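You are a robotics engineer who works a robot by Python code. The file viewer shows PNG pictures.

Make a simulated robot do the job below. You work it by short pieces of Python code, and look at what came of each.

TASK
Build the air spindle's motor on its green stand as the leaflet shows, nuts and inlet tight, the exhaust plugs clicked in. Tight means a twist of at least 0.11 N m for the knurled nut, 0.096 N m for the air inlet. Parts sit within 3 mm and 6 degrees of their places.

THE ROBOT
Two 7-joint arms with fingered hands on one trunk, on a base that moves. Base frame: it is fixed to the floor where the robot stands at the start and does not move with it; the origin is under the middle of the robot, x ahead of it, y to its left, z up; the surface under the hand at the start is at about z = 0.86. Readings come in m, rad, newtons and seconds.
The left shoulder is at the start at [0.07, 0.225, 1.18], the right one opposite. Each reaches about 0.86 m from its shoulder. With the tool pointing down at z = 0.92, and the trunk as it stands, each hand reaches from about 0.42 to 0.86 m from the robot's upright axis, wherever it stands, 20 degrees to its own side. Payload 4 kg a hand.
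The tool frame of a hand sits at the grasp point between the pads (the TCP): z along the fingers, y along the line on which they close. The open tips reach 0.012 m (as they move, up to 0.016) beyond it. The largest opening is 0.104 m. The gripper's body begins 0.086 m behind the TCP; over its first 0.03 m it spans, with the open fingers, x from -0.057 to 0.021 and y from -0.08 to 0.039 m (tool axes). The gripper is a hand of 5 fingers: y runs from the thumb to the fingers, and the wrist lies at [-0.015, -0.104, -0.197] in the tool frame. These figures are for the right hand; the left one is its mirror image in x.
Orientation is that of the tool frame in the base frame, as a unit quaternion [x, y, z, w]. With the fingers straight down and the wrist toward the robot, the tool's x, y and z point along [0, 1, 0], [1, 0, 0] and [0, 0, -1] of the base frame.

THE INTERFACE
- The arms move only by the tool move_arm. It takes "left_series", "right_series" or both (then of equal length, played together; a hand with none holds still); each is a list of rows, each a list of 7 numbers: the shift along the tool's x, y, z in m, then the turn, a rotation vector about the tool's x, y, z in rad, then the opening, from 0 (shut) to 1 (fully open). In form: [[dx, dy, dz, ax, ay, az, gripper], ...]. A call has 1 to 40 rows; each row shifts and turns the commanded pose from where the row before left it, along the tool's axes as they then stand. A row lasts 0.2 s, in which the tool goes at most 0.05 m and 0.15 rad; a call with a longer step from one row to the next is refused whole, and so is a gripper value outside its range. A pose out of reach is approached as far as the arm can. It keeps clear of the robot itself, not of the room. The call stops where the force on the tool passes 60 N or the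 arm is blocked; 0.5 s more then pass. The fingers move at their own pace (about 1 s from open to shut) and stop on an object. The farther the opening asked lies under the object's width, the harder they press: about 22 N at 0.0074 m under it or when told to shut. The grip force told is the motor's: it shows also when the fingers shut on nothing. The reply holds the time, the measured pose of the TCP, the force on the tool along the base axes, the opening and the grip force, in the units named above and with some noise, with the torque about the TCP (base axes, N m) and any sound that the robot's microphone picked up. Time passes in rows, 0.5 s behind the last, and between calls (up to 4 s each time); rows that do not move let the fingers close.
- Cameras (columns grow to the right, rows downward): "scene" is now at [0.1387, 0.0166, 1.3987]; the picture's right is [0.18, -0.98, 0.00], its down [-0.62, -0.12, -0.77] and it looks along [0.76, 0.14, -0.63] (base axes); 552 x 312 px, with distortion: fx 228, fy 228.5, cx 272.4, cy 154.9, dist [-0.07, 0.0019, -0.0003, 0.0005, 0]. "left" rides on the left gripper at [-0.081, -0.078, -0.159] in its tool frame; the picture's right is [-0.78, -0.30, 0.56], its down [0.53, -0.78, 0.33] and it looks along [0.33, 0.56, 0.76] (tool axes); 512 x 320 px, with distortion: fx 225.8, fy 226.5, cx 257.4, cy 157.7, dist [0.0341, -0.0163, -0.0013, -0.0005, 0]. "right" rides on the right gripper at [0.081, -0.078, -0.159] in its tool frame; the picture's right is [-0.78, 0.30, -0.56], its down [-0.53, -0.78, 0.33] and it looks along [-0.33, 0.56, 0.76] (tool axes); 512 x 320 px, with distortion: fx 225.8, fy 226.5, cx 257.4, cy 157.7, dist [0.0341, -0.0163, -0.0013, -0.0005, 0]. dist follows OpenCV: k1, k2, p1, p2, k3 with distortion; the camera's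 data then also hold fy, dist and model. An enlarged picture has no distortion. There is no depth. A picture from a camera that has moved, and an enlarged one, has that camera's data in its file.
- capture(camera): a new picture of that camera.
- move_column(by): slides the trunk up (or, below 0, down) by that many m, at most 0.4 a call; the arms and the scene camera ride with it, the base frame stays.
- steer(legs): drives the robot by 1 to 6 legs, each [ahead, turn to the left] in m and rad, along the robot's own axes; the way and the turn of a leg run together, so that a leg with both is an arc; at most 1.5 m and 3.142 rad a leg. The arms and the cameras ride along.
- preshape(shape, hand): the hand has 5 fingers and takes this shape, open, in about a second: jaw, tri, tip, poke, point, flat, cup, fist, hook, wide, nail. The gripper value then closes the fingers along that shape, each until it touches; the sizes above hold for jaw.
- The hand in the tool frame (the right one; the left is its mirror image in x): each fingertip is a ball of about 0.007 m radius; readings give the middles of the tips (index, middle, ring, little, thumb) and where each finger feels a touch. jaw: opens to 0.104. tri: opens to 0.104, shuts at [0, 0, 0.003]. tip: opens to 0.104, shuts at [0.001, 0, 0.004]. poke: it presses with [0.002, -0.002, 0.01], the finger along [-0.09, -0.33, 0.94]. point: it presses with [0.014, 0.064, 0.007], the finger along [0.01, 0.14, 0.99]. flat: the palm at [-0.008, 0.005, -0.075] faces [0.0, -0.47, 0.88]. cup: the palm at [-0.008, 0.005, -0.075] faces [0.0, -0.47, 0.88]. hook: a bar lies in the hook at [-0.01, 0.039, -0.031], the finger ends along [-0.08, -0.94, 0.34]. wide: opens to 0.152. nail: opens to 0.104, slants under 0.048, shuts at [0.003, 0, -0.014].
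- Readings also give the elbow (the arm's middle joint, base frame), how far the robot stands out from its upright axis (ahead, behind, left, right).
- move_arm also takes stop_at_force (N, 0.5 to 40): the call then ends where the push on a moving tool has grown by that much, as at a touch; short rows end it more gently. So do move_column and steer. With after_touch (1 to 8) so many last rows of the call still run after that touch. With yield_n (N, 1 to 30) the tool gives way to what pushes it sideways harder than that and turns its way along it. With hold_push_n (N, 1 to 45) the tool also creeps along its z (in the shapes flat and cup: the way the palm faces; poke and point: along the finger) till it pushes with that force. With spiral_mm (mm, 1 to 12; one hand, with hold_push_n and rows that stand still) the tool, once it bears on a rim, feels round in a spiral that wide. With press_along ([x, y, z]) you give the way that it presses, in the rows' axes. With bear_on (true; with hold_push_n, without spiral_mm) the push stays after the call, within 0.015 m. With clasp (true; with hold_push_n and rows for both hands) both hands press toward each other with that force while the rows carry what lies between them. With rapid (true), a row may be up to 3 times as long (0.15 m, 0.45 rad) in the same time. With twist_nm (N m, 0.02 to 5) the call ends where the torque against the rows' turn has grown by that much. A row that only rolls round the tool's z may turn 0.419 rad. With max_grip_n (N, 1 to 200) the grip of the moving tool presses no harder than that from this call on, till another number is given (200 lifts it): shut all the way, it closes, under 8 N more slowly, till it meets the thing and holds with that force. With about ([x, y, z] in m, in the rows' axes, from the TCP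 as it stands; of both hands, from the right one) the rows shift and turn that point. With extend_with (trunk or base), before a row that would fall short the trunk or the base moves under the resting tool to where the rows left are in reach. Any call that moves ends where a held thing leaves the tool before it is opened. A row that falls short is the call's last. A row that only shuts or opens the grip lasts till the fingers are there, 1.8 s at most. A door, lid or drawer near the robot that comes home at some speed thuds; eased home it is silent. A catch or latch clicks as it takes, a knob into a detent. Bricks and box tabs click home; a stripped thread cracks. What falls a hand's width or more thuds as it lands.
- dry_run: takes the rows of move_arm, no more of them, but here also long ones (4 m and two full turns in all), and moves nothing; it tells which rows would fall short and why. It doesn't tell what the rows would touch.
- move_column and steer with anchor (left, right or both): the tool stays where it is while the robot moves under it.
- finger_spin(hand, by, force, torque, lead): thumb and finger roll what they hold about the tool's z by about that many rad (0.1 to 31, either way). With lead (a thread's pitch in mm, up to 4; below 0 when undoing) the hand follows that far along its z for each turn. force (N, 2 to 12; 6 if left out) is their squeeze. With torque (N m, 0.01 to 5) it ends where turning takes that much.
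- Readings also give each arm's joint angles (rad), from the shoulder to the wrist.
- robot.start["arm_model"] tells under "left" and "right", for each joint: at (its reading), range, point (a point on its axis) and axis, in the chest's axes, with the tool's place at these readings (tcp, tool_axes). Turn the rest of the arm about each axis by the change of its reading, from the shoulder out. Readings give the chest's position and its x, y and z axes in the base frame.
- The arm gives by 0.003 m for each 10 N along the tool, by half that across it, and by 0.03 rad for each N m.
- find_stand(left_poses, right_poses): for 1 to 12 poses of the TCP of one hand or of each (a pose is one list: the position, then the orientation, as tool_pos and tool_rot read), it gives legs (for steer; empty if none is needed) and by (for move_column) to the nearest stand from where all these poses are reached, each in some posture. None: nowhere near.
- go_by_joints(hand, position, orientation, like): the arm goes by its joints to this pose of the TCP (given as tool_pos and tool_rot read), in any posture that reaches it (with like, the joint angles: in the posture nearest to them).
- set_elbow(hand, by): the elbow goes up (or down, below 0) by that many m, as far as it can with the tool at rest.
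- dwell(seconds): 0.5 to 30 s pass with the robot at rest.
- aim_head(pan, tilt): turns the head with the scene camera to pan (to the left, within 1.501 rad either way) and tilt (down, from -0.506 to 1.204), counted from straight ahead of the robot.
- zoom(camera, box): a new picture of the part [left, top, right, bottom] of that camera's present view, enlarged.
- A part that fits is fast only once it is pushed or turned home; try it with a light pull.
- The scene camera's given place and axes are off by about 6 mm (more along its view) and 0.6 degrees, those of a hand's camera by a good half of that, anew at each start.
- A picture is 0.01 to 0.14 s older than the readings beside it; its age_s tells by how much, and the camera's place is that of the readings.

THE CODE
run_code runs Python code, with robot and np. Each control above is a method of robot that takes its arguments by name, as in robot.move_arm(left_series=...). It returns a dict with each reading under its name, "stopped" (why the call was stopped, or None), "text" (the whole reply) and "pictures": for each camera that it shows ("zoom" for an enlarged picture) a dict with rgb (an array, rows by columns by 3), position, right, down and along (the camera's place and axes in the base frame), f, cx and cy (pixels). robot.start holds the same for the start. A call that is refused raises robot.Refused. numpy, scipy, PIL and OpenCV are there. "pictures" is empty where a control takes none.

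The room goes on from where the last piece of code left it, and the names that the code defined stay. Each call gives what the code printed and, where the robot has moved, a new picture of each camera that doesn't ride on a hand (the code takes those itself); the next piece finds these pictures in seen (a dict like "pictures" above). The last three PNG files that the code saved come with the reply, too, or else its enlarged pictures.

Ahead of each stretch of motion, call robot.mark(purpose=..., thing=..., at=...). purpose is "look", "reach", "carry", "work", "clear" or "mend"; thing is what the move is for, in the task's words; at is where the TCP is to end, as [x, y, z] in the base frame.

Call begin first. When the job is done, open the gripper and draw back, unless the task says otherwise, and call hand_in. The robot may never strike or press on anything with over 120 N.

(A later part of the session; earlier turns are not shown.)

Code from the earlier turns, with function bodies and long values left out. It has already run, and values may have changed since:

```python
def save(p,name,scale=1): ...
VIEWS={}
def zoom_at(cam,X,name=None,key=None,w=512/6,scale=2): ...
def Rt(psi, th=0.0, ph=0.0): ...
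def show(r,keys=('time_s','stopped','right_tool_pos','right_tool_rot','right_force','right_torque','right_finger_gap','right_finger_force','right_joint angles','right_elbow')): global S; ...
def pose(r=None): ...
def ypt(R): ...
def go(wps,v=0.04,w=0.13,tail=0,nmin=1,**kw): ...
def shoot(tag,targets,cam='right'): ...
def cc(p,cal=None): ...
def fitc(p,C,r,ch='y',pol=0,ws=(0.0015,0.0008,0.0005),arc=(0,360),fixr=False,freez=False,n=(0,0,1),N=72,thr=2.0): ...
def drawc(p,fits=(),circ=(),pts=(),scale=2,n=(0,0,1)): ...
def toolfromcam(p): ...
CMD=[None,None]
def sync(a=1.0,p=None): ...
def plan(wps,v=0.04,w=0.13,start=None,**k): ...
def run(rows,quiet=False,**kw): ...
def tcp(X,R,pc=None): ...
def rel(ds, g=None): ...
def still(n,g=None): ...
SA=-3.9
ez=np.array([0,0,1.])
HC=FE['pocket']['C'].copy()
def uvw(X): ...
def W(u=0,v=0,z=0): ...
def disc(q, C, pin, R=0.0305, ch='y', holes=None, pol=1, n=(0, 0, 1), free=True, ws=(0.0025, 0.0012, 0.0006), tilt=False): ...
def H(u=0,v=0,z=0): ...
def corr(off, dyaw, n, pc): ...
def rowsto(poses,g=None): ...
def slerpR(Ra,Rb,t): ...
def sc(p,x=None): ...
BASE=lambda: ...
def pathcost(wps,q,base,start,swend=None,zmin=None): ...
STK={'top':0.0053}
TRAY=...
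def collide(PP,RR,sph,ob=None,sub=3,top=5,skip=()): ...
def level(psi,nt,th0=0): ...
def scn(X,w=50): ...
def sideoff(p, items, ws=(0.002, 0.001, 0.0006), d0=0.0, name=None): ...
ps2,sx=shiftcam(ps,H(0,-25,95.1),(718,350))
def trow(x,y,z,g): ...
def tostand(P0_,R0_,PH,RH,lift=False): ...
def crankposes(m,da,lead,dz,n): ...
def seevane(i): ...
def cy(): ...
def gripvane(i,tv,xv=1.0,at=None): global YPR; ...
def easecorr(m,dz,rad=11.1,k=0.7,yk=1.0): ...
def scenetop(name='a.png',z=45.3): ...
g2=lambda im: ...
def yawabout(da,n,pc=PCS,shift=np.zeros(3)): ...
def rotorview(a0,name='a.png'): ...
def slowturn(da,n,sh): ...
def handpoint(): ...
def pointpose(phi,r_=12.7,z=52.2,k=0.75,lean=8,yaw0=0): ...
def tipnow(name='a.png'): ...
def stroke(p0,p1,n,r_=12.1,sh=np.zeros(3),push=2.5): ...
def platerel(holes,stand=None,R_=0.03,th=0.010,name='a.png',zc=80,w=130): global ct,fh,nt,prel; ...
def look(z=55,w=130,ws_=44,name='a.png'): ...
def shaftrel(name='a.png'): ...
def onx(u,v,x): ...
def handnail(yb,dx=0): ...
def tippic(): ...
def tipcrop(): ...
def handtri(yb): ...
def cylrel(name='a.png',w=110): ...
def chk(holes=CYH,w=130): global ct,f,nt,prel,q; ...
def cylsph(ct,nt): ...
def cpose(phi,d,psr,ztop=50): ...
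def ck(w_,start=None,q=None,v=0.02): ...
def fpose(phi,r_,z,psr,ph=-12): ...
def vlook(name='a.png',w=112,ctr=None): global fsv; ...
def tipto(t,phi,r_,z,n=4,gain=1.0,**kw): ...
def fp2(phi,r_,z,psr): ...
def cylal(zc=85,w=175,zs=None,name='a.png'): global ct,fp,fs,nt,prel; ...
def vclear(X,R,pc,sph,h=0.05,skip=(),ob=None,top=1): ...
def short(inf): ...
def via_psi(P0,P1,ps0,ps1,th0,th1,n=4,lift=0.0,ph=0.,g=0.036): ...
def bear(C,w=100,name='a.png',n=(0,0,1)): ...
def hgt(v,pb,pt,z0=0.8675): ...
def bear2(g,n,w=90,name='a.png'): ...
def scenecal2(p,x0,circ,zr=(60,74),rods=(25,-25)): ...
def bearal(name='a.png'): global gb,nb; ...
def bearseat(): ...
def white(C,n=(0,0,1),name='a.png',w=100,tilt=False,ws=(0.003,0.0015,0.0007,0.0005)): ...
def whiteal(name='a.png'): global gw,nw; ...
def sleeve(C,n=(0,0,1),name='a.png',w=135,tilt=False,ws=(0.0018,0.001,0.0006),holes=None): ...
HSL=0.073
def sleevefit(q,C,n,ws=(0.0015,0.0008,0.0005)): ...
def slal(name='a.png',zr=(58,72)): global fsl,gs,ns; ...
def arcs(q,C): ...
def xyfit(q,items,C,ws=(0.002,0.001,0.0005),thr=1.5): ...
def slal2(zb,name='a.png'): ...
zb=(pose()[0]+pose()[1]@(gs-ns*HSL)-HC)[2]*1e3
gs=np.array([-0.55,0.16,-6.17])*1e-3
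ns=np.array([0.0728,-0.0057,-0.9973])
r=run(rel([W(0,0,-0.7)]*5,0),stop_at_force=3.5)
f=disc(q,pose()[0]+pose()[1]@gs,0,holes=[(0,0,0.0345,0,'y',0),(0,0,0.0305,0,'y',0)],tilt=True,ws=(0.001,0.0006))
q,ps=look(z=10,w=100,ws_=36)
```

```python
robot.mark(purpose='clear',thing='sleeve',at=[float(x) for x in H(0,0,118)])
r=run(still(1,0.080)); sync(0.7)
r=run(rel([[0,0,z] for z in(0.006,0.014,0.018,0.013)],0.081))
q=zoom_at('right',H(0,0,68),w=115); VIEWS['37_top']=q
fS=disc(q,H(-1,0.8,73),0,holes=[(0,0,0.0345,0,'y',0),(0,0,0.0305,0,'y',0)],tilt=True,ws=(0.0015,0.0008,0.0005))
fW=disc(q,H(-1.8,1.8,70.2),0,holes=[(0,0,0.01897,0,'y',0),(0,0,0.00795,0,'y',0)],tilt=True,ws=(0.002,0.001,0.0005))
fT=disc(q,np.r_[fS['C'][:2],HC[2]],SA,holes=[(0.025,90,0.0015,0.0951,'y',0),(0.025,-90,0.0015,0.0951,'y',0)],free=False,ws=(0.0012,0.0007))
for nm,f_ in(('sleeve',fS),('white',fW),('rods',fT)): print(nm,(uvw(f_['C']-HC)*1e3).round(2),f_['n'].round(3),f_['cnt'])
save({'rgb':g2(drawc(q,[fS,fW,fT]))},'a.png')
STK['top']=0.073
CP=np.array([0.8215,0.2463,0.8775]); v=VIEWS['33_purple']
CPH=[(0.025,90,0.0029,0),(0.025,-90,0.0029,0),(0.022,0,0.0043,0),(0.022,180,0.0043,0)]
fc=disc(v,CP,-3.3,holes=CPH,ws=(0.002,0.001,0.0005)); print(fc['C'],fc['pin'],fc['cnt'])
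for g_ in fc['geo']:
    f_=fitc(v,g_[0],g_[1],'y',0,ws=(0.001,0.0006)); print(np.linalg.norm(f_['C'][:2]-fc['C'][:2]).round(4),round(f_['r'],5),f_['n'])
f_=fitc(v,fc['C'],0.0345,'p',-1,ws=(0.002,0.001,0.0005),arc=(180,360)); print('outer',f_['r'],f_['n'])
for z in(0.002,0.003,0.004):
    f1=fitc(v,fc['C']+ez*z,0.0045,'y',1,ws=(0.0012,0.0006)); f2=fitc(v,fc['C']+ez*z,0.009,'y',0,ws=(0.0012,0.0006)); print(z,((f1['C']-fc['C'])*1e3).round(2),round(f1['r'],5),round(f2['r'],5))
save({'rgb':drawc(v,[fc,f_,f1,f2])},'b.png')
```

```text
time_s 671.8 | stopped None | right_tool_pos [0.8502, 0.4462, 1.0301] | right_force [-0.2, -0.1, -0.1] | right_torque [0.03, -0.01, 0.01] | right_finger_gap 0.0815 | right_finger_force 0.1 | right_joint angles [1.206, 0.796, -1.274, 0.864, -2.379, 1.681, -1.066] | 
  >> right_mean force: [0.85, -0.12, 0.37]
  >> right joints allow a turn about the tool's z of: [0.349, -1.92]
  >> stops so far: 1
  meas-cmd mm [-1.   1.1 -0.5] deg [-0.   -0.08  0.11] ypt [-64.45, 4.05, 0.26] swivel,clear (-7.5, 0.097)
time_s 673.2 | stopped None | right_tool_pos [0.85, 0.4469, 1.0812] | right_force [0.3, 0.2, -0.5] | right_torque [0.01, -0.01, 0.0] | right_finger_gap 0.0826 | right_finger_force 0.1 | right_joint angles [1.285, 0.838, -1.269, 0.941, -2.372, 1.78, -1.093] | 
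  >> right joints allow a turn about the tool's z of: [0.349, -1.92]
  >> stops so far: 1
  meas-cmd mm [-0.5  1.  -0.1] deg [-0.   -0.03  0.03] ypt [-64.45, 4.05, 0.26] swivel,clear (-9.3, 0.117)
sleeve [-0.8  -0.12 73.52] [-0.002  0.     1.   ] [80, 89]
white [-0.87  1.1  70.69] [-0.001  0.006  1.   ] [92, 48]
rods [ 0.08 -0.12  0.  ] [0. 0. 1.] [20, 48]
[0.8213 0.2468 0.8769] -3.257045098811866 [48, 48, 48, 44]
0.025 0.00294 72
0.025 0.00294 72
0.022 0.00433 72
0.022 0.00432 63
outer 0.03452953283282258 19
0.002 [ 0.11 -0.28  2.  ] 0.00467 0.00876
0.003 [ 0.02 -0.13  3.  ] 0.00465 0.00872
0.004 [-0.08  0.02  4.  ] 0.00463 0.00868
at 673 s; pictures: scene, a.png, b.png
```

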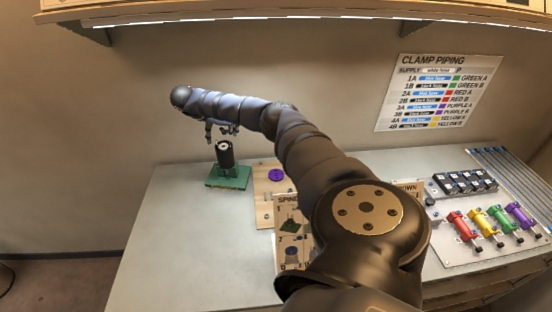

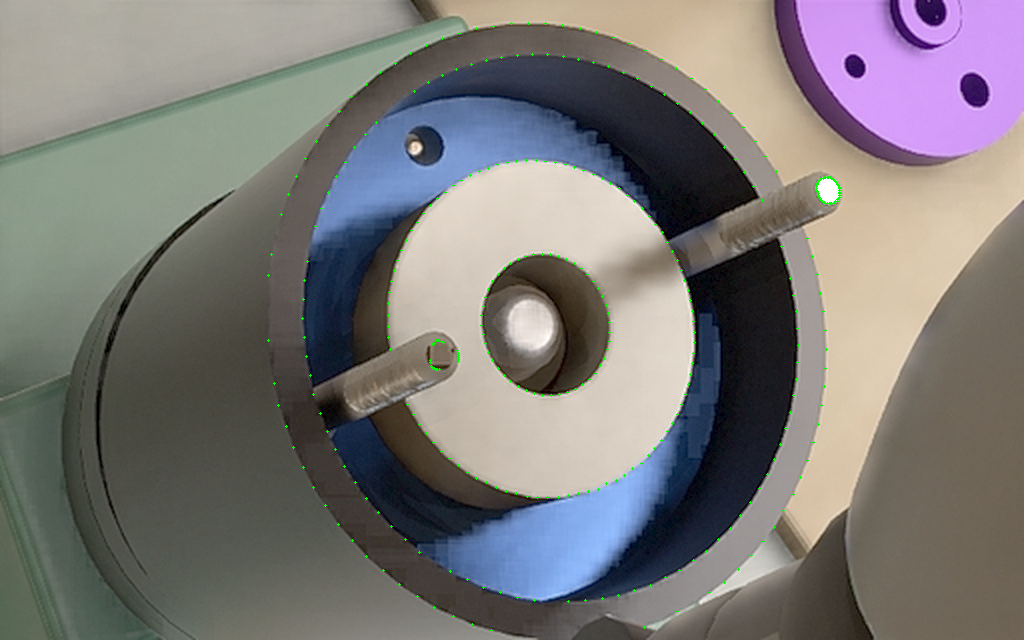

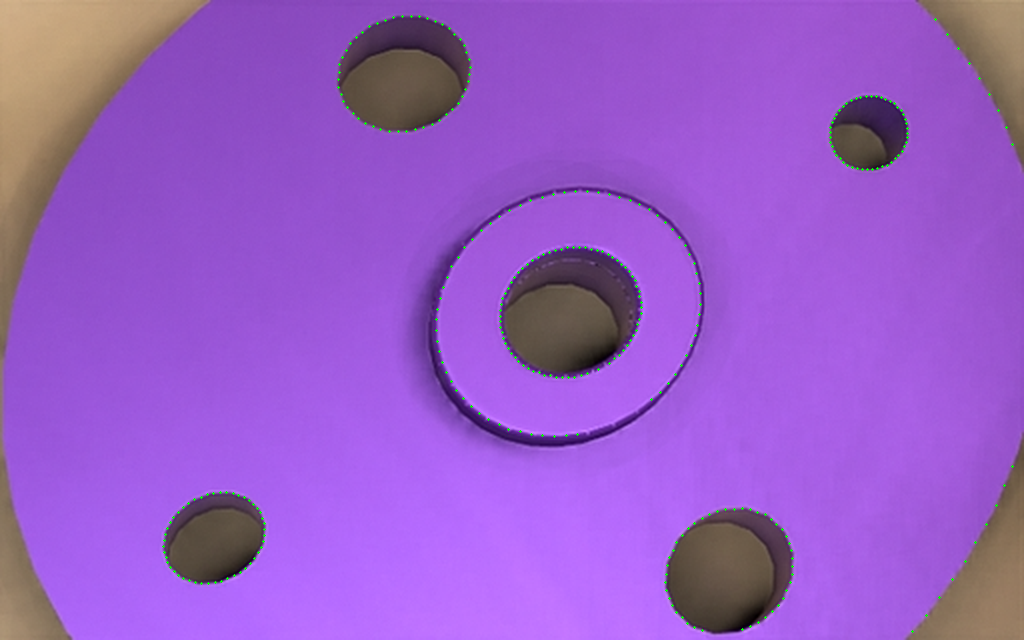

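View /workdir/runs/start0/pics/002_zoom.png

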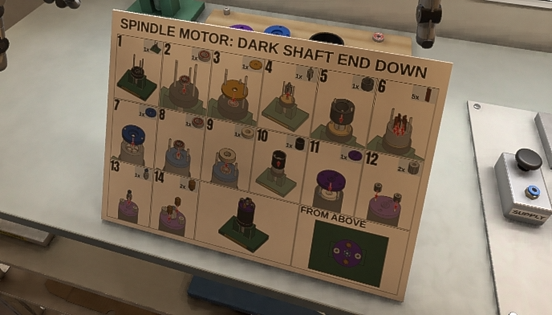

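View /workdir/runs/start0/pics/006_zoom.png

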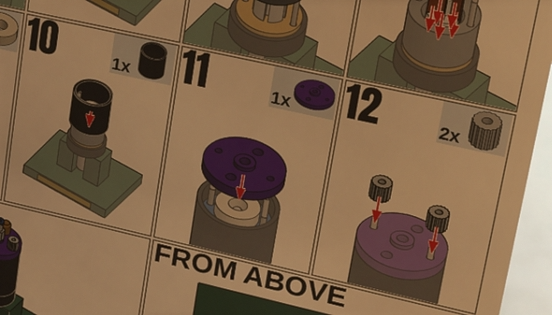

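View /workdir/runs/start0/pics/007_zoom.png

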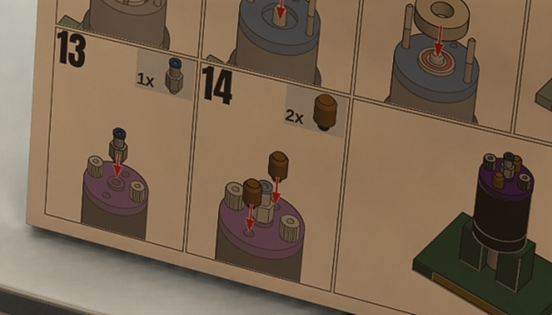

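View /workdir/runs/start0/pics/008_zoom.png

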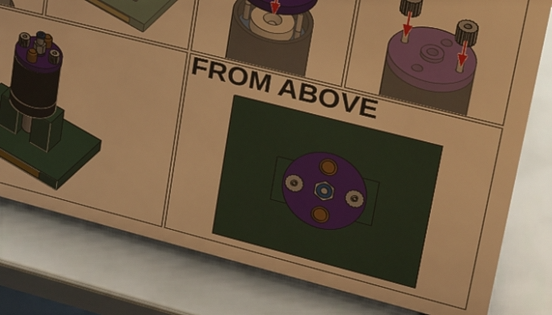

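View /workdir/runs/start0/pics/005_zoom.png

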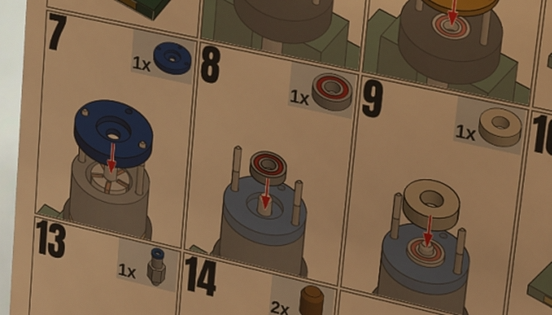

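```python
import linecache
ks=sorted([k for k in linecache.cache if k.startswith('code')],key=lambda s:int(s[4:]))
ims=[VIEWS[k]['rgb'] for k in ['36_inlet','36_n2','36_p1','36_p2']]
im=np.vstack([np.hstack(ims[:2]),np.hstack(ims[2:])]); save({'rgb':g2(im)},'a.png',1.5)
ims=[VIEWS[k]['rgb'] for k in ['33_purple','37_top','15_n1','17_p1']]
im=np.vstack([np.hstack(ims[:2]),np.hstack(ims[2:])]); save({'rgb':g2(im)},'b.png',1.5)
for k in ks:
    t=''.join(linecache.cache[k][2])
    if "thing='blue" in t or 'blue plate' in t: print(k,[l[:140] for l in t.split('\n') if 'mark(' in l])
```

```text
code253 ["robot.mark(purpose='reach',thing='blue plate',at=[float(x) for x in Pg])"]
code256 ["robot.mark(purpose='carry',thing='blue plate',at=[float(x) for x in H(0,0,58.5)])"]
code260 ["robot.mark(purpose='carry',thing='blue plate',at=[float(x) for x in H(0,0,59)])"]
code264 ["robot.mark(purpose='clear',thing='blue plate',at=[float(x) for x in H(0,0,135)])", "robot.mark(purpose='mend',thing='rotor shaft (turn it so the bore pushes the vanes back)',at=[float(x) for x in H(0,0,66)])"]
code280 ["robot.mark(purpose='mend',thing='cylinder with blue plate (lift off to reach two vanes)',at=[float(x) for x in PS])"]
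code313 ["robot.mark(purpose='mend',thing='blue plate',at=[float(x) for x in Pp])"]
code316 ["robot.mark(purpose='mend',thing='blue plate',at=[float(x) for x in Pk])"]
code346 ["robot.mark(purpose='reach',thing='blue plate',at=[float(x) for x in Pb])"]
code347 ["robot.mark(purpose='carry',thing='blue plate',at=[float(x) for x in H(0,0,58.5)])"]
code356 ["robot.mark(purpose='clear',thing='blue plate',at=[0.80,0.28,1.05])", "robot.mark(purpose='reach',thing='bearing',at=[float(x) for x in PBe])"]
at 673 s; pictures: a.png, b.png
```

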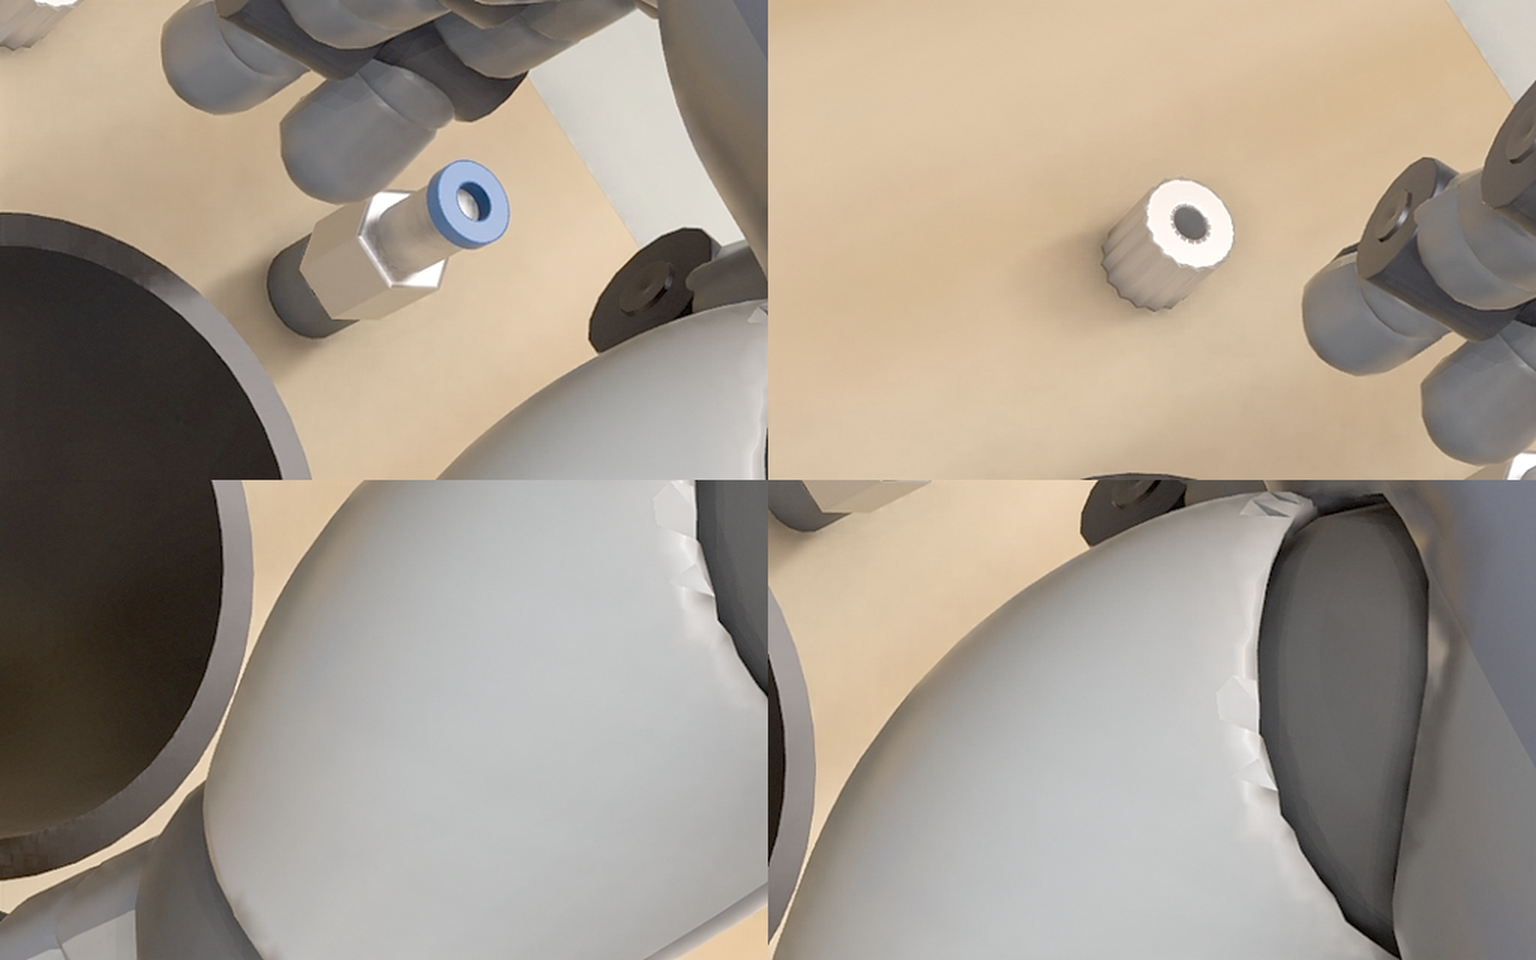

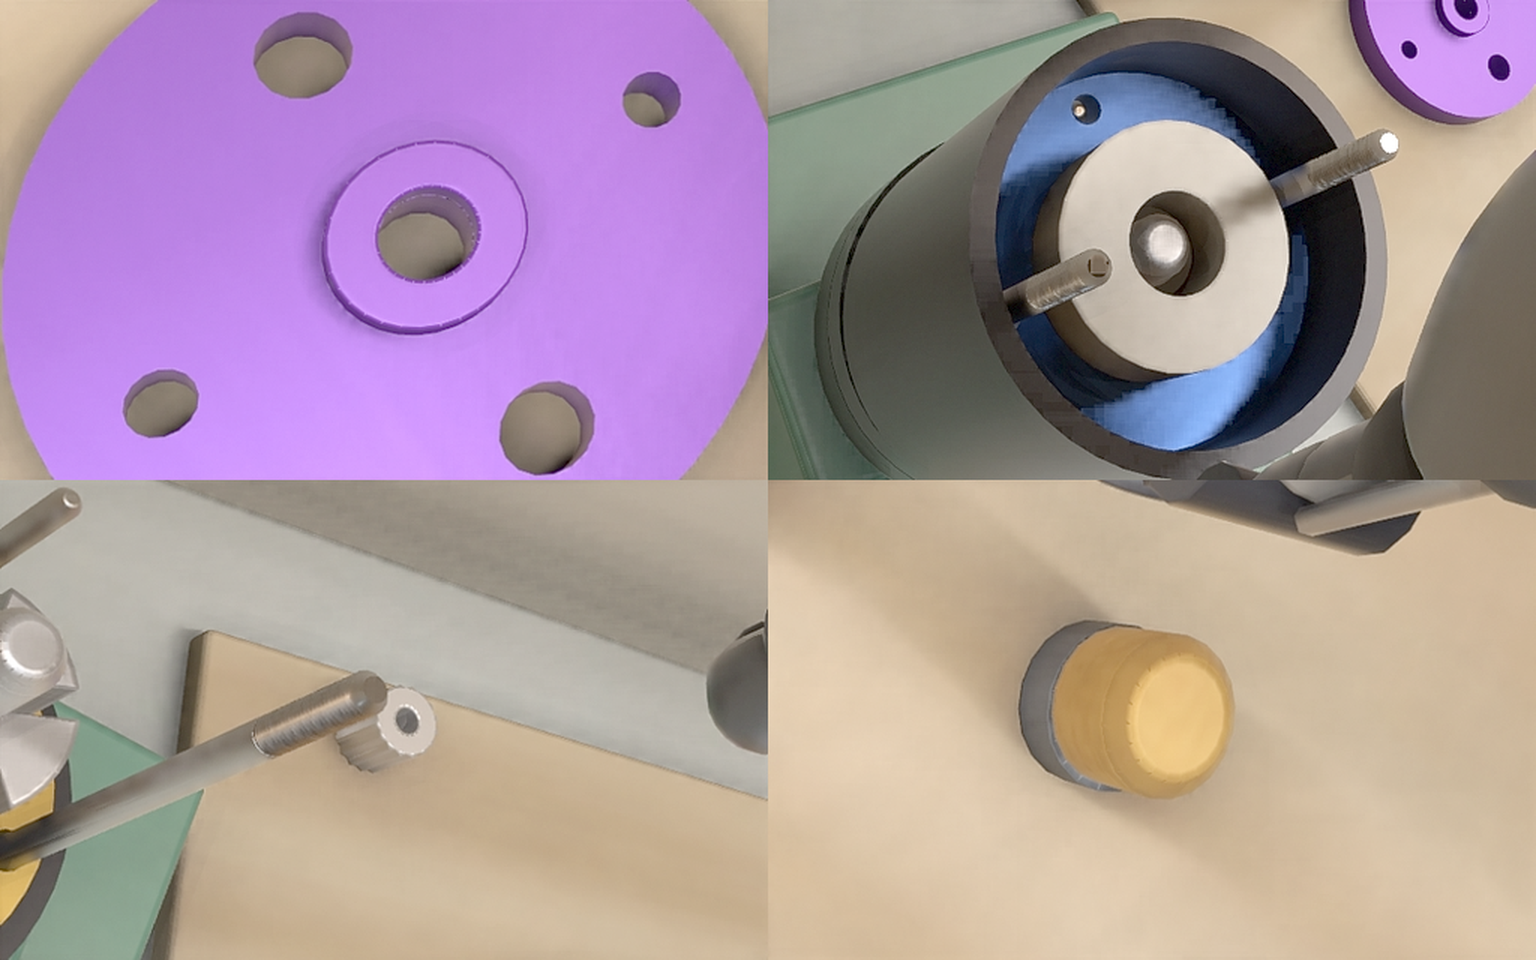

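```python
CPIN=fc['pin']; Cc=np.r_[fc['C'][:2],0.8775]; print(Cc,CPIN)
Rb=Rt(CPIN-47,0,-0.5); Pb=Cc+ez*0.003
w_=[(CMD[0]+[-0.002,-0.05,0.0],CMD[1],0.081),(np.r_[0.835,0.31,1.035],slerpR(CMD[1],Rb,0.6),0.081),(Pb+[0,0.012,0.07],Rb,0.081),(Pb+[0,0,0.025],Rb,0.080)]
inf=pathcost(w_,np.array(S['right_joint angles']),BASE(),(CMD[0].copy(),CMD[1].copy()))[1]; print(short(inf))
rows,PP,RR=plan(w_); cl=collide(PP,RR,handtri(47.5),skip=('table','purple'),top=3); print(cl)
print(vclear(Pb,Rb,np.zeros(3),np.vstack([handtri(47),handtri(38)]),skip=('table','purple'),top=3))
assert inf['mg']>0.05 and cl[0][1]>6
robot.mark(purpose='reach',thing='purple cap',at=[float(x) for x in Pb])
r=go(w_,tail=1)
q=zoom_at('right',Cc,w=120); f=disc(q,Cc,CPIN,holes=CPH,ws=(0.003,0.0015,0.0008)); Pq,Rq=toolfromcam(q); tb=Rq.T@(f['C']-Pq)*1e3
print(f['C'],f['pin'],f['cnt'],tb,ypt(Rq)); save({'rgb':g2(drawc(q,[f]))},'a.png')
shoot('38',{'n1':np.array([0.907,0.300,0.880])})
```

```text
[0.8213 0.2468 0.8775] -3.257045098811866
{'n': 9.0, 'mg': 0.23, 'elb': -0.084, 'clr': 0.085, 'err': 0.0, 'wall': 0.077, 'sw': 20.0, 'q': array([ 0.82,  1.25, -1.4 ,  1.22, -2.31,  1.2 , -1.09])}
[('rodR', np.float64(15.0), 3, [0.0, -48.0, 3.0]), ('rodL', np.float64(25.9), 1, [0.0, -48.0, 3.0]), ('housing', np.float64(27.1), 3, [0.0, -48.0, 3.0])]
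[('housing', np.float64(28.4), 1, [81.0, -78.0, -159.0]), ('rodR', np.float64(37.0), 1, [81.0, -78.0, -159.0]), ('barB6', np.float64(42.1), 1, [0.0, -54.0, -10.0])]
time_s 675.6 | stopped None | right_tool_pos [0.8225, 0.245, 0.9063] | right_force [0.1, 0.2, 0.2] | right_torque [-0.04, 0.03, 0.01] | right_finger_gap 0.0815 | right_finger_force 0.1 | right_joint angles [0.819, 1.241, -1.382, 1.222, -2.316, 1.208, -1.094] | 
  >> right joints allow a turn about the tool's z of: [1.047, -1.222]
  >> stops so far: 1
  meas-cmd mm [ 1.2 -1.8  0.8] deg [-0.01  0.06  0.13] ypt [-50.12, -0.05, -0.47] swivel,clear (19.1, 0.084)
[0.8213 0.2464 0.8771] -3.3685503060788133 [46, 48, 48, 48] [ 1.1036 -0.6766 29.6305] (np.float64(-50.29), np.float64(-0.13), np.float64(-0.55))
at 676 s; pictures: scene, a.png
```

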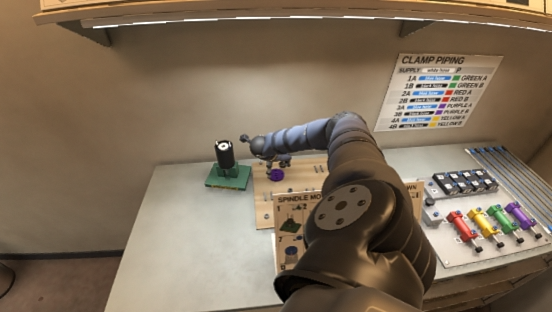

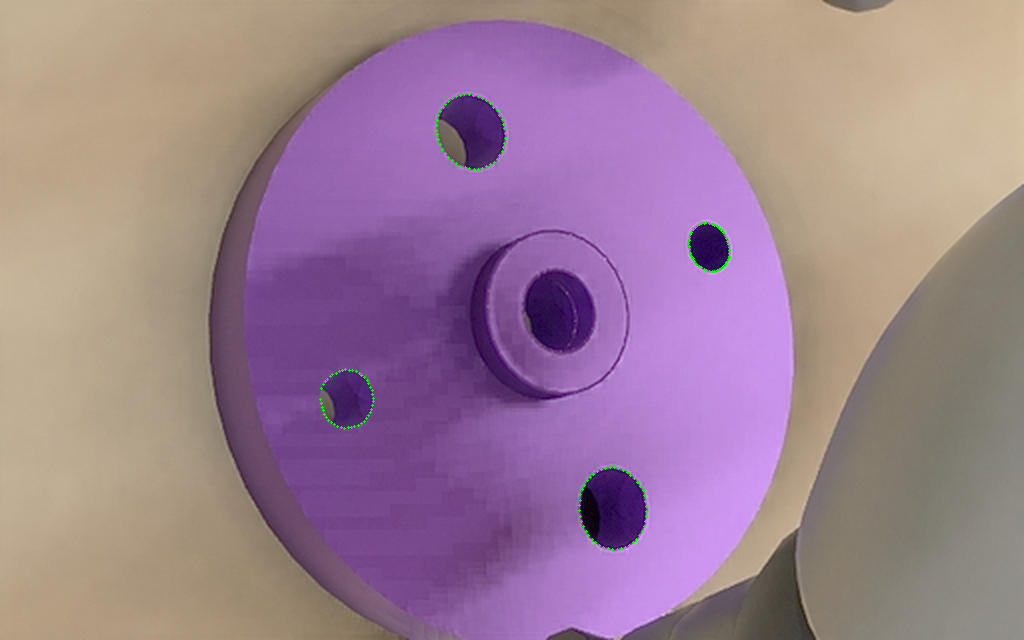

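```python
dx,dy=0.7*(tb[0]-0.0),0.7*(tb[1]+0.5); dz=tb[2]-2.2
r=run([trow(dx*0.6,dy*0.6,dz*0.42,80),trow(dx*0.4,dy*0.4,dz*0.33,79),trow(0,0,dz*0.15,79),trow(0,0,dz*0.10+0.8,79)],stop_at_force=3)
r=run(still(2,0.0),hold_push_n=3,max_grip_n=12); print(r['right_fingertips'],r.get('right_touch'))
assert r['right_finger_force']>9 and r['right_finger_gap']>0.05
robot.mark(purpose='carry',thing='purple cap',at=[float(x) for x in H(0,0,86.5)])
r=run(rel([[0,0,0.002],[0,0,0.004],[0,0,0.006],[0,0,0.004]],0.0)+still(1,0.0))
ct=np.array([0,0,0.0025]); nt=np.array([0,0,-1.]); prel=47; chk(CPH,125)
```

```text
time_s 677.5 | stopped stopped in row 4 (right hand): the force on the tool changed by as much as was asked; the commanded pose now lies on the row's line, as far along as the tool got | right_tool_pos [0.8231, 0.2468, 0.8803] | right_force [-0.2, 0.2, 1.0] | right_torque [0.0, -0.01, 0.01] | right_finger_gap 0.0806 | right_finger_force 0.1 | right_joint angles [0.789, 1.183, -1.391, 1.138, -2.325, 1.159, -1.086] | 
  >> right joints allow a turn about the tool's z of: [0.873, -1.222]
  >> stops so far: 1
  >> stopped in row 4 (right hand): the force on the tool changed by as much as was asked; the commanded pose now lies on the row's line, as far along as the tool got
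  meas-cmd mm [0.7 0.3 2.8] deg [-0.11 -0.    0.09] ypt [-50.12, -0.09, -0.58] swivel,clear (20.2, 0.071)
time_s 678.8 | stopped None | right_tool_pos [0.822, 0.2453, 0.8813] | right_force [-0.2, 0.4, 5.0] | right_torque [0.05, 0.01, 0.03] | right_finger_gap 0.0654 | right_finger_force 10.7 | right_joint angles [0.787, 1.183, -1.391, 1.136, -2.325, 1.157, -1.084] | 
  >> right_mean force: [0.2, -0.13, 3.61]
  >> right_touch: [-, [-0.0103, 0.0345, 0.0101], -, -, [0.0026, -0.0451, 0.0091]]
  >> right joints allow a turn about the tool's z of: [0.873, -1.222]
  >> stops so far: 1
  meas-cmd mm [-0.4 -1.2  1. ] deg [-0.29 -0.19 -0.02] ypt [-50.23, -0.06, -0.83] swivel,clear (20.3, 0.069)
[[0.0089, 0.0378, 0.0042], [-0.0091, 0.0367, 0.0039], [-0.0247, -0.0065, -0.0557], [-0.0359, -0.0079, -0.0609], [-0.0002, -0.0424, 0.0029]] [None, [-0.0103, 0.0345, 0.0101], None, None, [0.0026, -0.0451, 0.0091]]
time_s 680.0 | stopped None | right_tool_pos [0.821, 0.2452, 0.8963] | right_force [0.0, 0.7, -1.4] | right_torque [-0.03, -0.04, 0.05] | right_finger_gap 0.0623 | right_finger_force 12.1 | right_joint angles [0.803, 1.216, -1.384, 1.189, -2.321, 1.187, -1.089] | 
  >> right_touch: [[0.0079, 0.0316, 0.0044], [-0.0084, 0.031, 0.0038], -, -, [0.0, -0.0357, 0.0032]]
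  >> right joints allow a turn about the tool's z of: [0.873, -1.222]
  >> stops so far: 1
  meas-cmd mm [-1.4 -1.3 -1. ] deg [-0.01  0.04 -0.02] ypt [-50.23, -0.05, -0.47] swivel,clear (19.5, 0.078)
[[0.0083, 0.036, 0.0042], [-0.0087, 0.0368, 0.0049]] [-0.0002, -0.0413, 0.0028] [[0.0079, 0.0316, 0.0044], [-0.0084, 0.031, 0.0038], None, None, [0.0, -0.0357, 0.0032]]
centre in tool mm [ 0.03 -0.53  3.46] n in tool [-0.0181  0.0056 -0.9998] n world [-0.014  -0.0054  0.9999] pin rel 47.18 [48, 48, 48, 42]
top [  30.56 -197.57  -72.05] pin -3.06
at 680 s; pictures: scene, a.png
```

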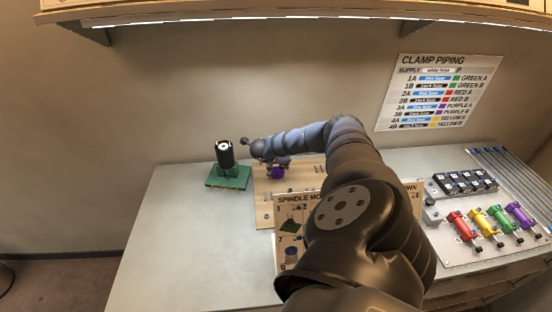

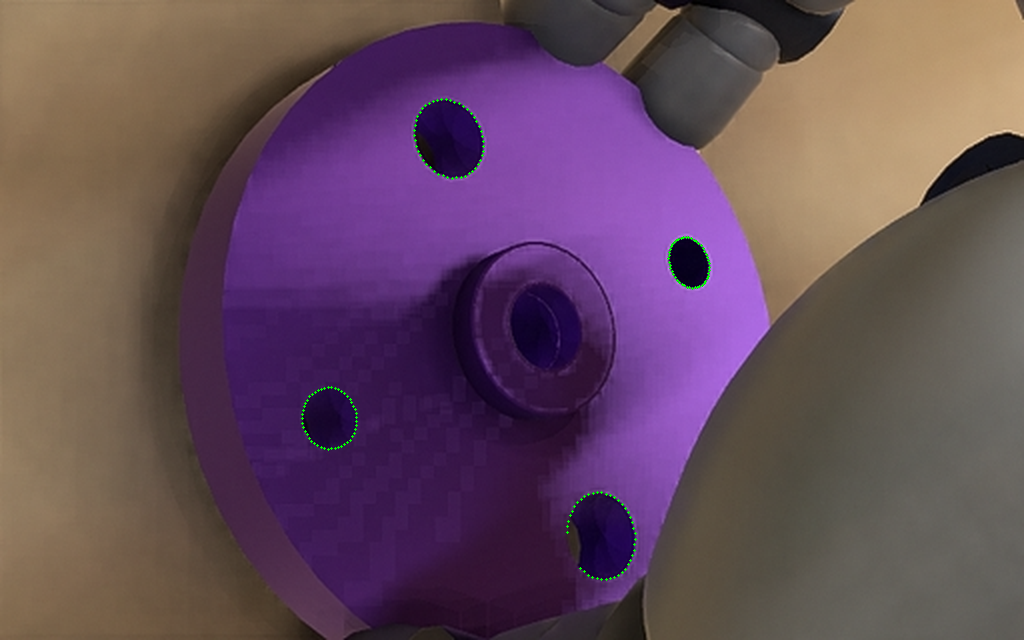

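```python
an=np.linspace(0,2*np.pi,24,endpoint=False)
CPS=np.array([[ct[0]+r_*np.cos(a),ct[1]+r_*np.sin(a),ct[2]+0.007,0.003] for r_ in(0.0315,0.02) for a in an])
RB=level(SA-0.2-prel,nt); PB=tcp(H(-0.4,0.6,111.5),RB,ct); TRAY.pop('purple',None)
w_=[(CMD[0]+[0,0.015,0.05],CMD[1],0),(np.array([0.835,0.305,1.055]),slerpR(CMD[1],RB,0.5),0),(PB+[0,-0.05,0.010],RB,0),(PB,RB,0)]
inf=pathcost(w_,np.array(S['right_joint angles']),BASE(),(CMD[0].copy(),CMD[1].copy()))[1]; print(short(inf))
rows,PP,RR=plan(w_,0.028,0.1); cl=collide(PP,RR,np.vstack([CPS,handtri(37)]),top=3,skip=('table',)); print(cl)
assert inf['mg']>0.05 and cl[0][1]>3
r=go(w_,v=0.028,w=0.1,tail=1)
chk(CPH,140)
q2,ps=look(z=85,w=130,ws_=44,name='b.png')
```

```text
{'n': 9.0, 'mg': 0.18, 'elb': -0.081, 'clr': 0.089, 'err': 0.0, 'wall': 0.063, 'sw': -11.0, 'q': array([ 1.3 ,  0.77, -1.26,  0.79, -2.38,  1.8 , -1.2 ])}
[('rodL', np.float64(6.3), 13, [14.0, -15.0, 10.0]), ('rodR', np.float64(7.2), 13, [-14.0, 14.0, 10.0]), ('housing', np.float64(27.9), 13, [30.0, -9.0, 10.0])]
time_s 683.0 | stopped None | right_tool_pos [0.8494, 0.4446, 1.0763] | right_force [0.1, -0.4, -1.4] | right_torque [-0.03, 0.02, -0.02] | right_finger_gap 0.0601 | right_finger_force 12.0 | right_joint angles [1.297, 0.764, -1.257, 0.791, -2.393, 1.803, -1.197] | 
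  >> right_touch: [[0.007, 0.032, 0.0043], [-0.008, 0.0319, 0.0042], -, -, [-0.0009, -0.0361, 0.003]]
  >> right joints allow a turn about the tool's z of: [0.349, -1.745]
  >> stops so far: 1
  meas-cmd mm [-1.2  0.3 -2.7] deg [-0.39  0.01  0.01] ypt [-64.92, -1.21, -0.67] swivel,clear (-10.7, 0.116)
[[0.0083, 0.036, 0.0042], [-0.0087, 0.0368, 0.0049]] [-0.0002, -0.0413, 0.0028] [[0.007, 0.032, 0.0043], [-0.008, 0.0319, 0.0042], None, None, [-0.0009, -0.0361, 0.003]]
centre in tool mm [-0.21 -0.57  3.22] n in tool [-0.0196  0.0155 -0.9997] n world [ 0.0032 -0.0025  1.    ] pin rel 47.7 [47, 48, 41, 39]
top [ -2.07  -0.57 108.87] pin -17.34
at 683 s; pictures: scene, a.png, b.png
```

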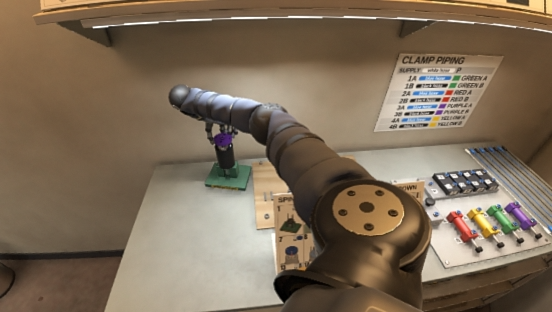

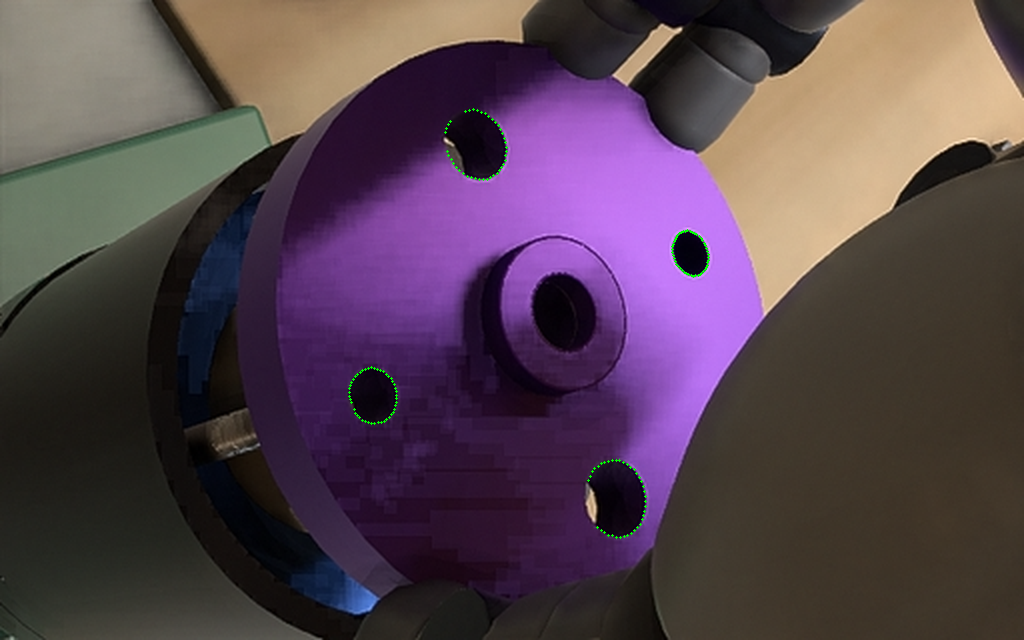

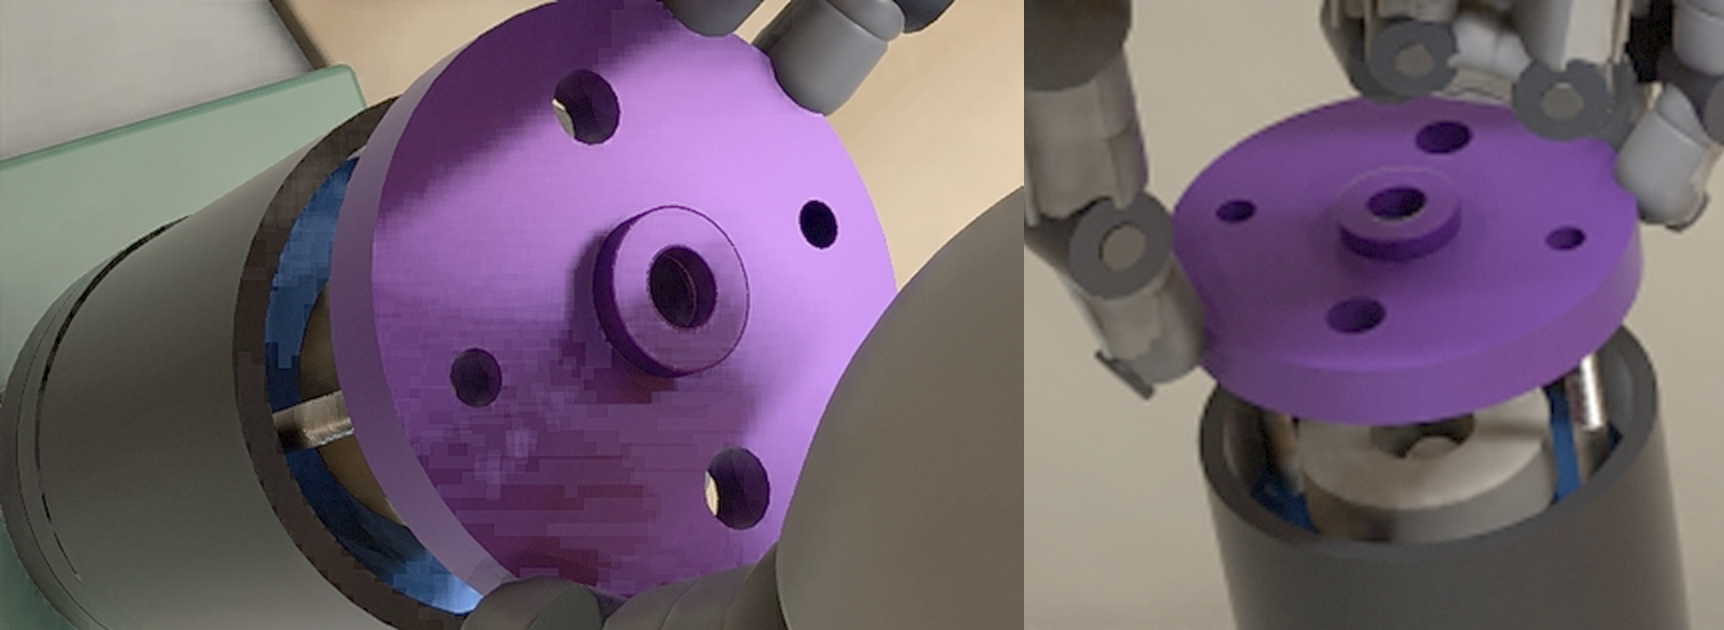

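```python
print('37: sleeve',(uvw(fS['C']-HC)*1e3).round(2),'rods',(uvw(fT['C']-HC)*1e3).round(2),fT['pin'],fT['cnt'])
DSR=fT['C'][:2]-fS['C'][:2]; ZS=(fS['C']-HC)[2]; print(uvw(np.r_[DSR,0])*1e3,ZS)
def caprel(name='a.png'):
    global ct,nt,prel
    P,R=pose(); q=zoom_at('right',(P+R@ct+H(0,0,70))/2,w=135); Pq,Rq=toolfromcam(q); psi=ypt(Rq)[0]
    fh=disc(q,Pq+Rq@ct,psi+prel,n=Rq@nt,tilt=True,holes=CPH,ws=(0.002,0.001,0.0006)); ct=Rq.T@(fh['C']-Pq); nt=Rq.T@fh['n']; prel=fh['pin']-psi
    A=arcs(q,HC); C0=np.r_[fS['C'][:2],HC[2]+ZS]
    fs=xyfit(q,[(0,0.0345,'y',0,A(-55,40)),(0,0.0305,'y',0,A(-50,35))],C0,ws=(0.002,0.001,0.0005),thr=1.0)
    rc=fs['C']+np.r_[DSR,0]; Bt=fh['C']-fh['n']*0.010; o=uvw(Bt-rc)*1e3; o[2]+=ZS*1e3
    print('hand cam: bottom vs rods',o.round(2),'yaw %.2f'%(fh['pin']-fT['pin']),'n',uvw(fh['n']).round(4),'| sleeve',(uvw(fs['C']-HC)*1e3).round(2),fs['cnt'],fh['cnt'])
    base=np.r_[rc[:2],HC[2]]
    so=sideoff(cc(q),[[(base+W(0,25),(75,84),0.0025)]]); print('  rod L side offset in hand cam',so)
    ps=sc(scn(H(0,0,85),44),sx); A=arcs(ps,HC)
    ss=xyfit(ps,[(0,0.0345,'y',1,A(60,100)),(0,0.0345,'y',1,A(-100,-70)),(0,0.0305,'y',0,A(-60,60))],C0,thr=1.0)
    ch=disc(ps,Bt+ez*0.010+(ss['C']-fs['C']),fh['pin'],holes=CPH+[(0,0,0.0345,0,'y',0)][:0],free=False,n=fh['n'],ws=(0.002,0.001,0.0006))
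    print('scene: top vs rods',(uvw(ch['C']-ss['C']-np.r_[DSR,0])*1e3).round(2),'yaw %.2f'%(ch['pin']-fT['pin']),ss['cnt'],ch['cnt'])
    b2=np.r_[ss['C'][:2]+DSR,HC[2]]
    print('  rods side in scene',sideoff(ps,[[(b2+W(0,-25),(72,84),0.0025)],[(b2+W(0,25),(70,78),0.0025)]]))
    save({'rgb':g2(np.hstack([drawc(q,[fh,fs])[:630],drawc(ps,[ss,ch])[:630,200:900]]))},name); return o,fh['pin']-fT['pin'],fh['n']
o,dy_,n_=caprel()
```

```text
37: sleeve [-0.8  -0.12 73.52] rods [ 0.08 -0.12  0.  ] -17.247594879214777 [20, 48]
[0.877  0.0049 0.    ] 0.07352350464048096
hand cam: bottom vs rods [-0.54 -0.47 98.95] yaw -0.08 n [ 0.0035 -0.0026  1.    ] | sleeve [-2.45 -0.05 73.52] [70, 64] [48, 48, 44, 37]
  rod L side offset in hand cam ([(np.float64(0.19), [13], 0.08)], array([ 1.  , -0.09,  0.  ]))
scene: top vs rods [-0.35 -0.71 35.43] yaw -0.25 [55, 65, 57] [48, 48, 48, 48]
  rods side in scene ([(np.float64(1.18), [13], 0.19), (np.float64(0.24), [3], 0.11)], array([-0.42,  0.91,  0.  ]))
at 683 s; pictures: a.png
```

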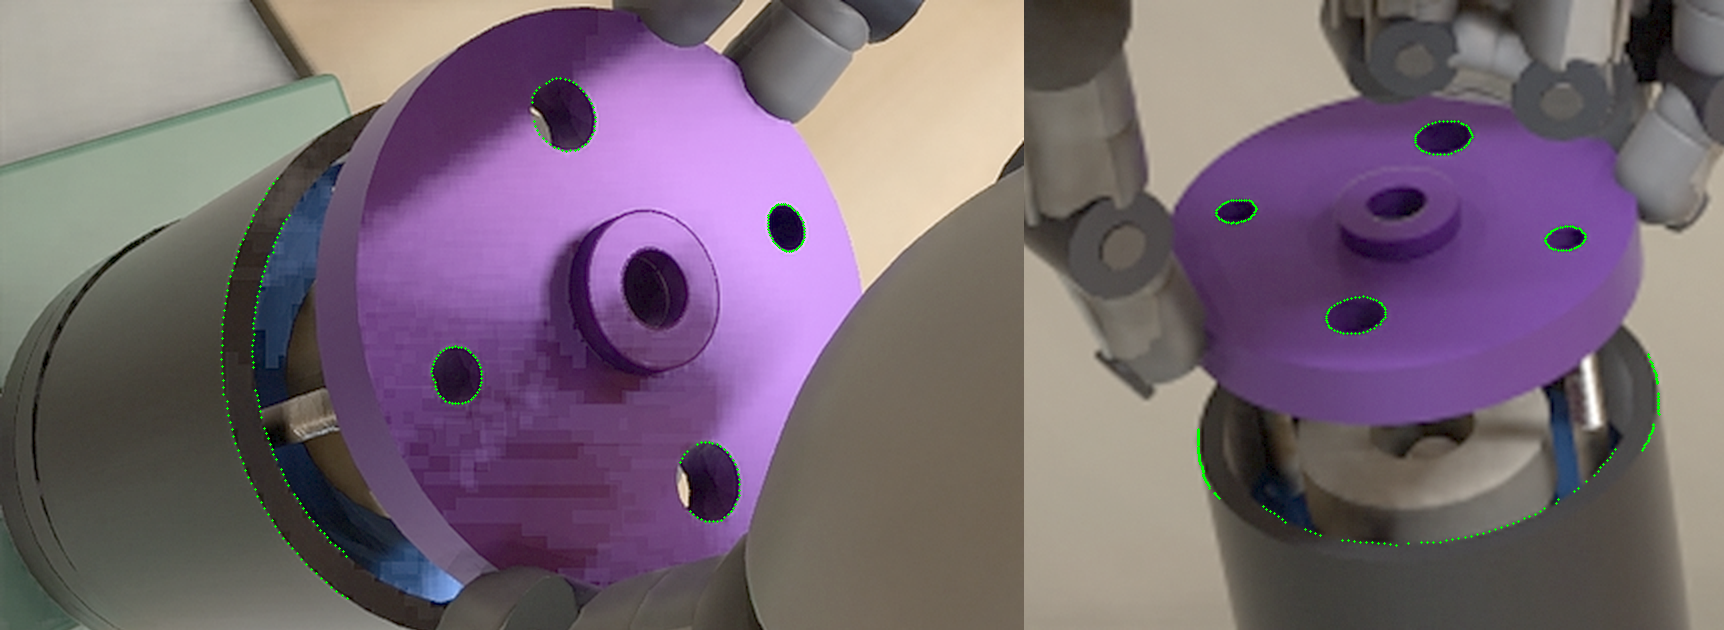

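```python
P1,R1=corr((-0.55,-0.6),-0.1,n_*0.5+ez*0.5,ct+np.array([0,0,0.010]))
r=run(rowsto([(P1-ez*z*1e-3,R1) for z in(1.5,3,4.5,6,7.5,9.5,12,14.5)],0)+still(1,0),stop_at_force=3)
chk(CPH,130)
```

```text
time_s 685.0 | stopped None | right_tool_pos [0.8502, 0.4443, 1.0621] | right_force [0.2, 0.1, -0.8] | right_torque [-0.02, 0.04, -0.01] | right_finger_gap 0.0608 | right_finger_force 12.0 | right_joint angles [1.279, 0.747, -1.262, 0.757, -2.393, 1.77, -1.194] | 
  >> right_touch: [[0.0078, 0.0326, 0.0042], [-0.0084, 0.0308, 0.0044], -, -, [0.0001, -0.0364, 0.0029]]
  >> right joints allow a turn about the tool's z of: [0.175, -1.745]
  >> stops so far: 1
  meas-cmd mm [-0.7 -0.5 -1.4] deg [-0.02 -0.01 -0.09] ypt [-64.92, -1.07, -0.58] swivel,clear (-10.1, 0.112)
[[0.0083, 0.036, 0.0042], [-0.0093, 0.0358, 0.0044]] [-0.0002, -0.0413, 0.0028] [[0.0078, 0.0326, 0.0042], [-0.0084, 0.0308, 0.0044], None, None, [0.0001, -0.0364, 0.0029]]
centre in tool mm [ 0.08 -0.66  3.36] n in tool [ 0.0093  0.0141 -0.9999] n world [0.0261 0.0097 0.9996] pin rel 46.98 [43, 48, 45, 48]
top [-0.29  0.28 94.56] pin -17.84
at 685 s; pictures: scene, a.png
```

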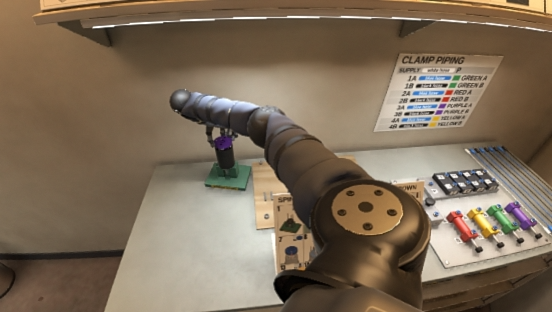

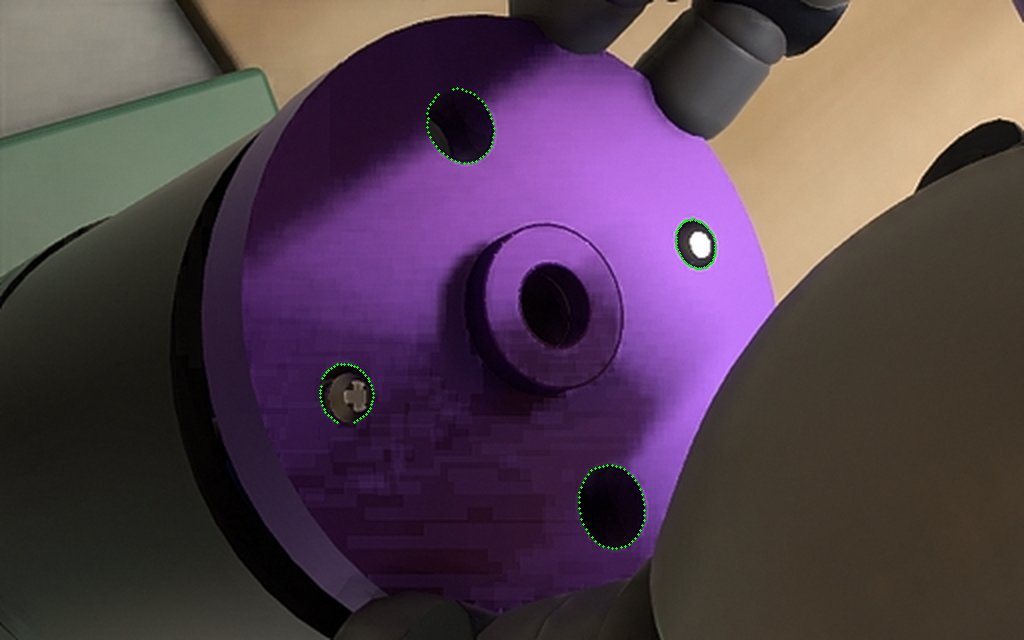

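```python
r=run(rel([W(0,0,-z) for z in(2.5,2.5,2.0,1.5,1.2,1.0,0.8,0.8,0.7)],0)+still(1,0),stop_at_force=3.5)
chk(CPH,130); q2,ps=look(z=78,w=130,ws_=36,name='b.png')
```

```text
time_s 687.1 | stopped None | right_tool_pos [0.85, 0.4447, 1.0498] | right_force [0.8, 0.5, 1.3] | right_torque [-0.02, -0.03, 0.0] | right_finger_gap 0.0605 | right_finger_force 12.0 | right_joint angles [1.26, 0.74, -1.265, 0.745, -2.391, 1.747, -1.185] | 
  >> right_touch: [[0.0081, 0.0314, 0.0037], [-0.009, 0.0306, 0.0042], -, -, [-0.0012, -0.0358, 0.0029]]
  >> right joints allow a turn about the tool's z of: [0.175, -1.745]
  >> stops so far: 1
  meas-cmd mm [-0.9 -0.1 -0.7] deg [-0.1  -0.15 -0.09] ypt [-64.92, -0.98, -0.72] swivel,clear (-9.6, 0.107)
[[0.0083, 0.036, 0.0042], [-0.0095, 0.0364, 0.0043]] [-0.0002, -0.0413, 0.0028] [[0.0081, 0.0314, 0.0037], [-0.009, 0.0306, 0.0042], None, None, [-0.0012, -0.0358, 0.0029]]
centre in tool mm [-0.02 -0.8   2.92] n in tool [-0.0159  0.0092 -0.9998] n world [0.0006 0.002  1.    ] pin rel 47.42 [31, 28, 45, 48]
top [ 0.09  0.69 82.54] pin -17.38
at 687 s; pictures: scene, a.png, b.png
```

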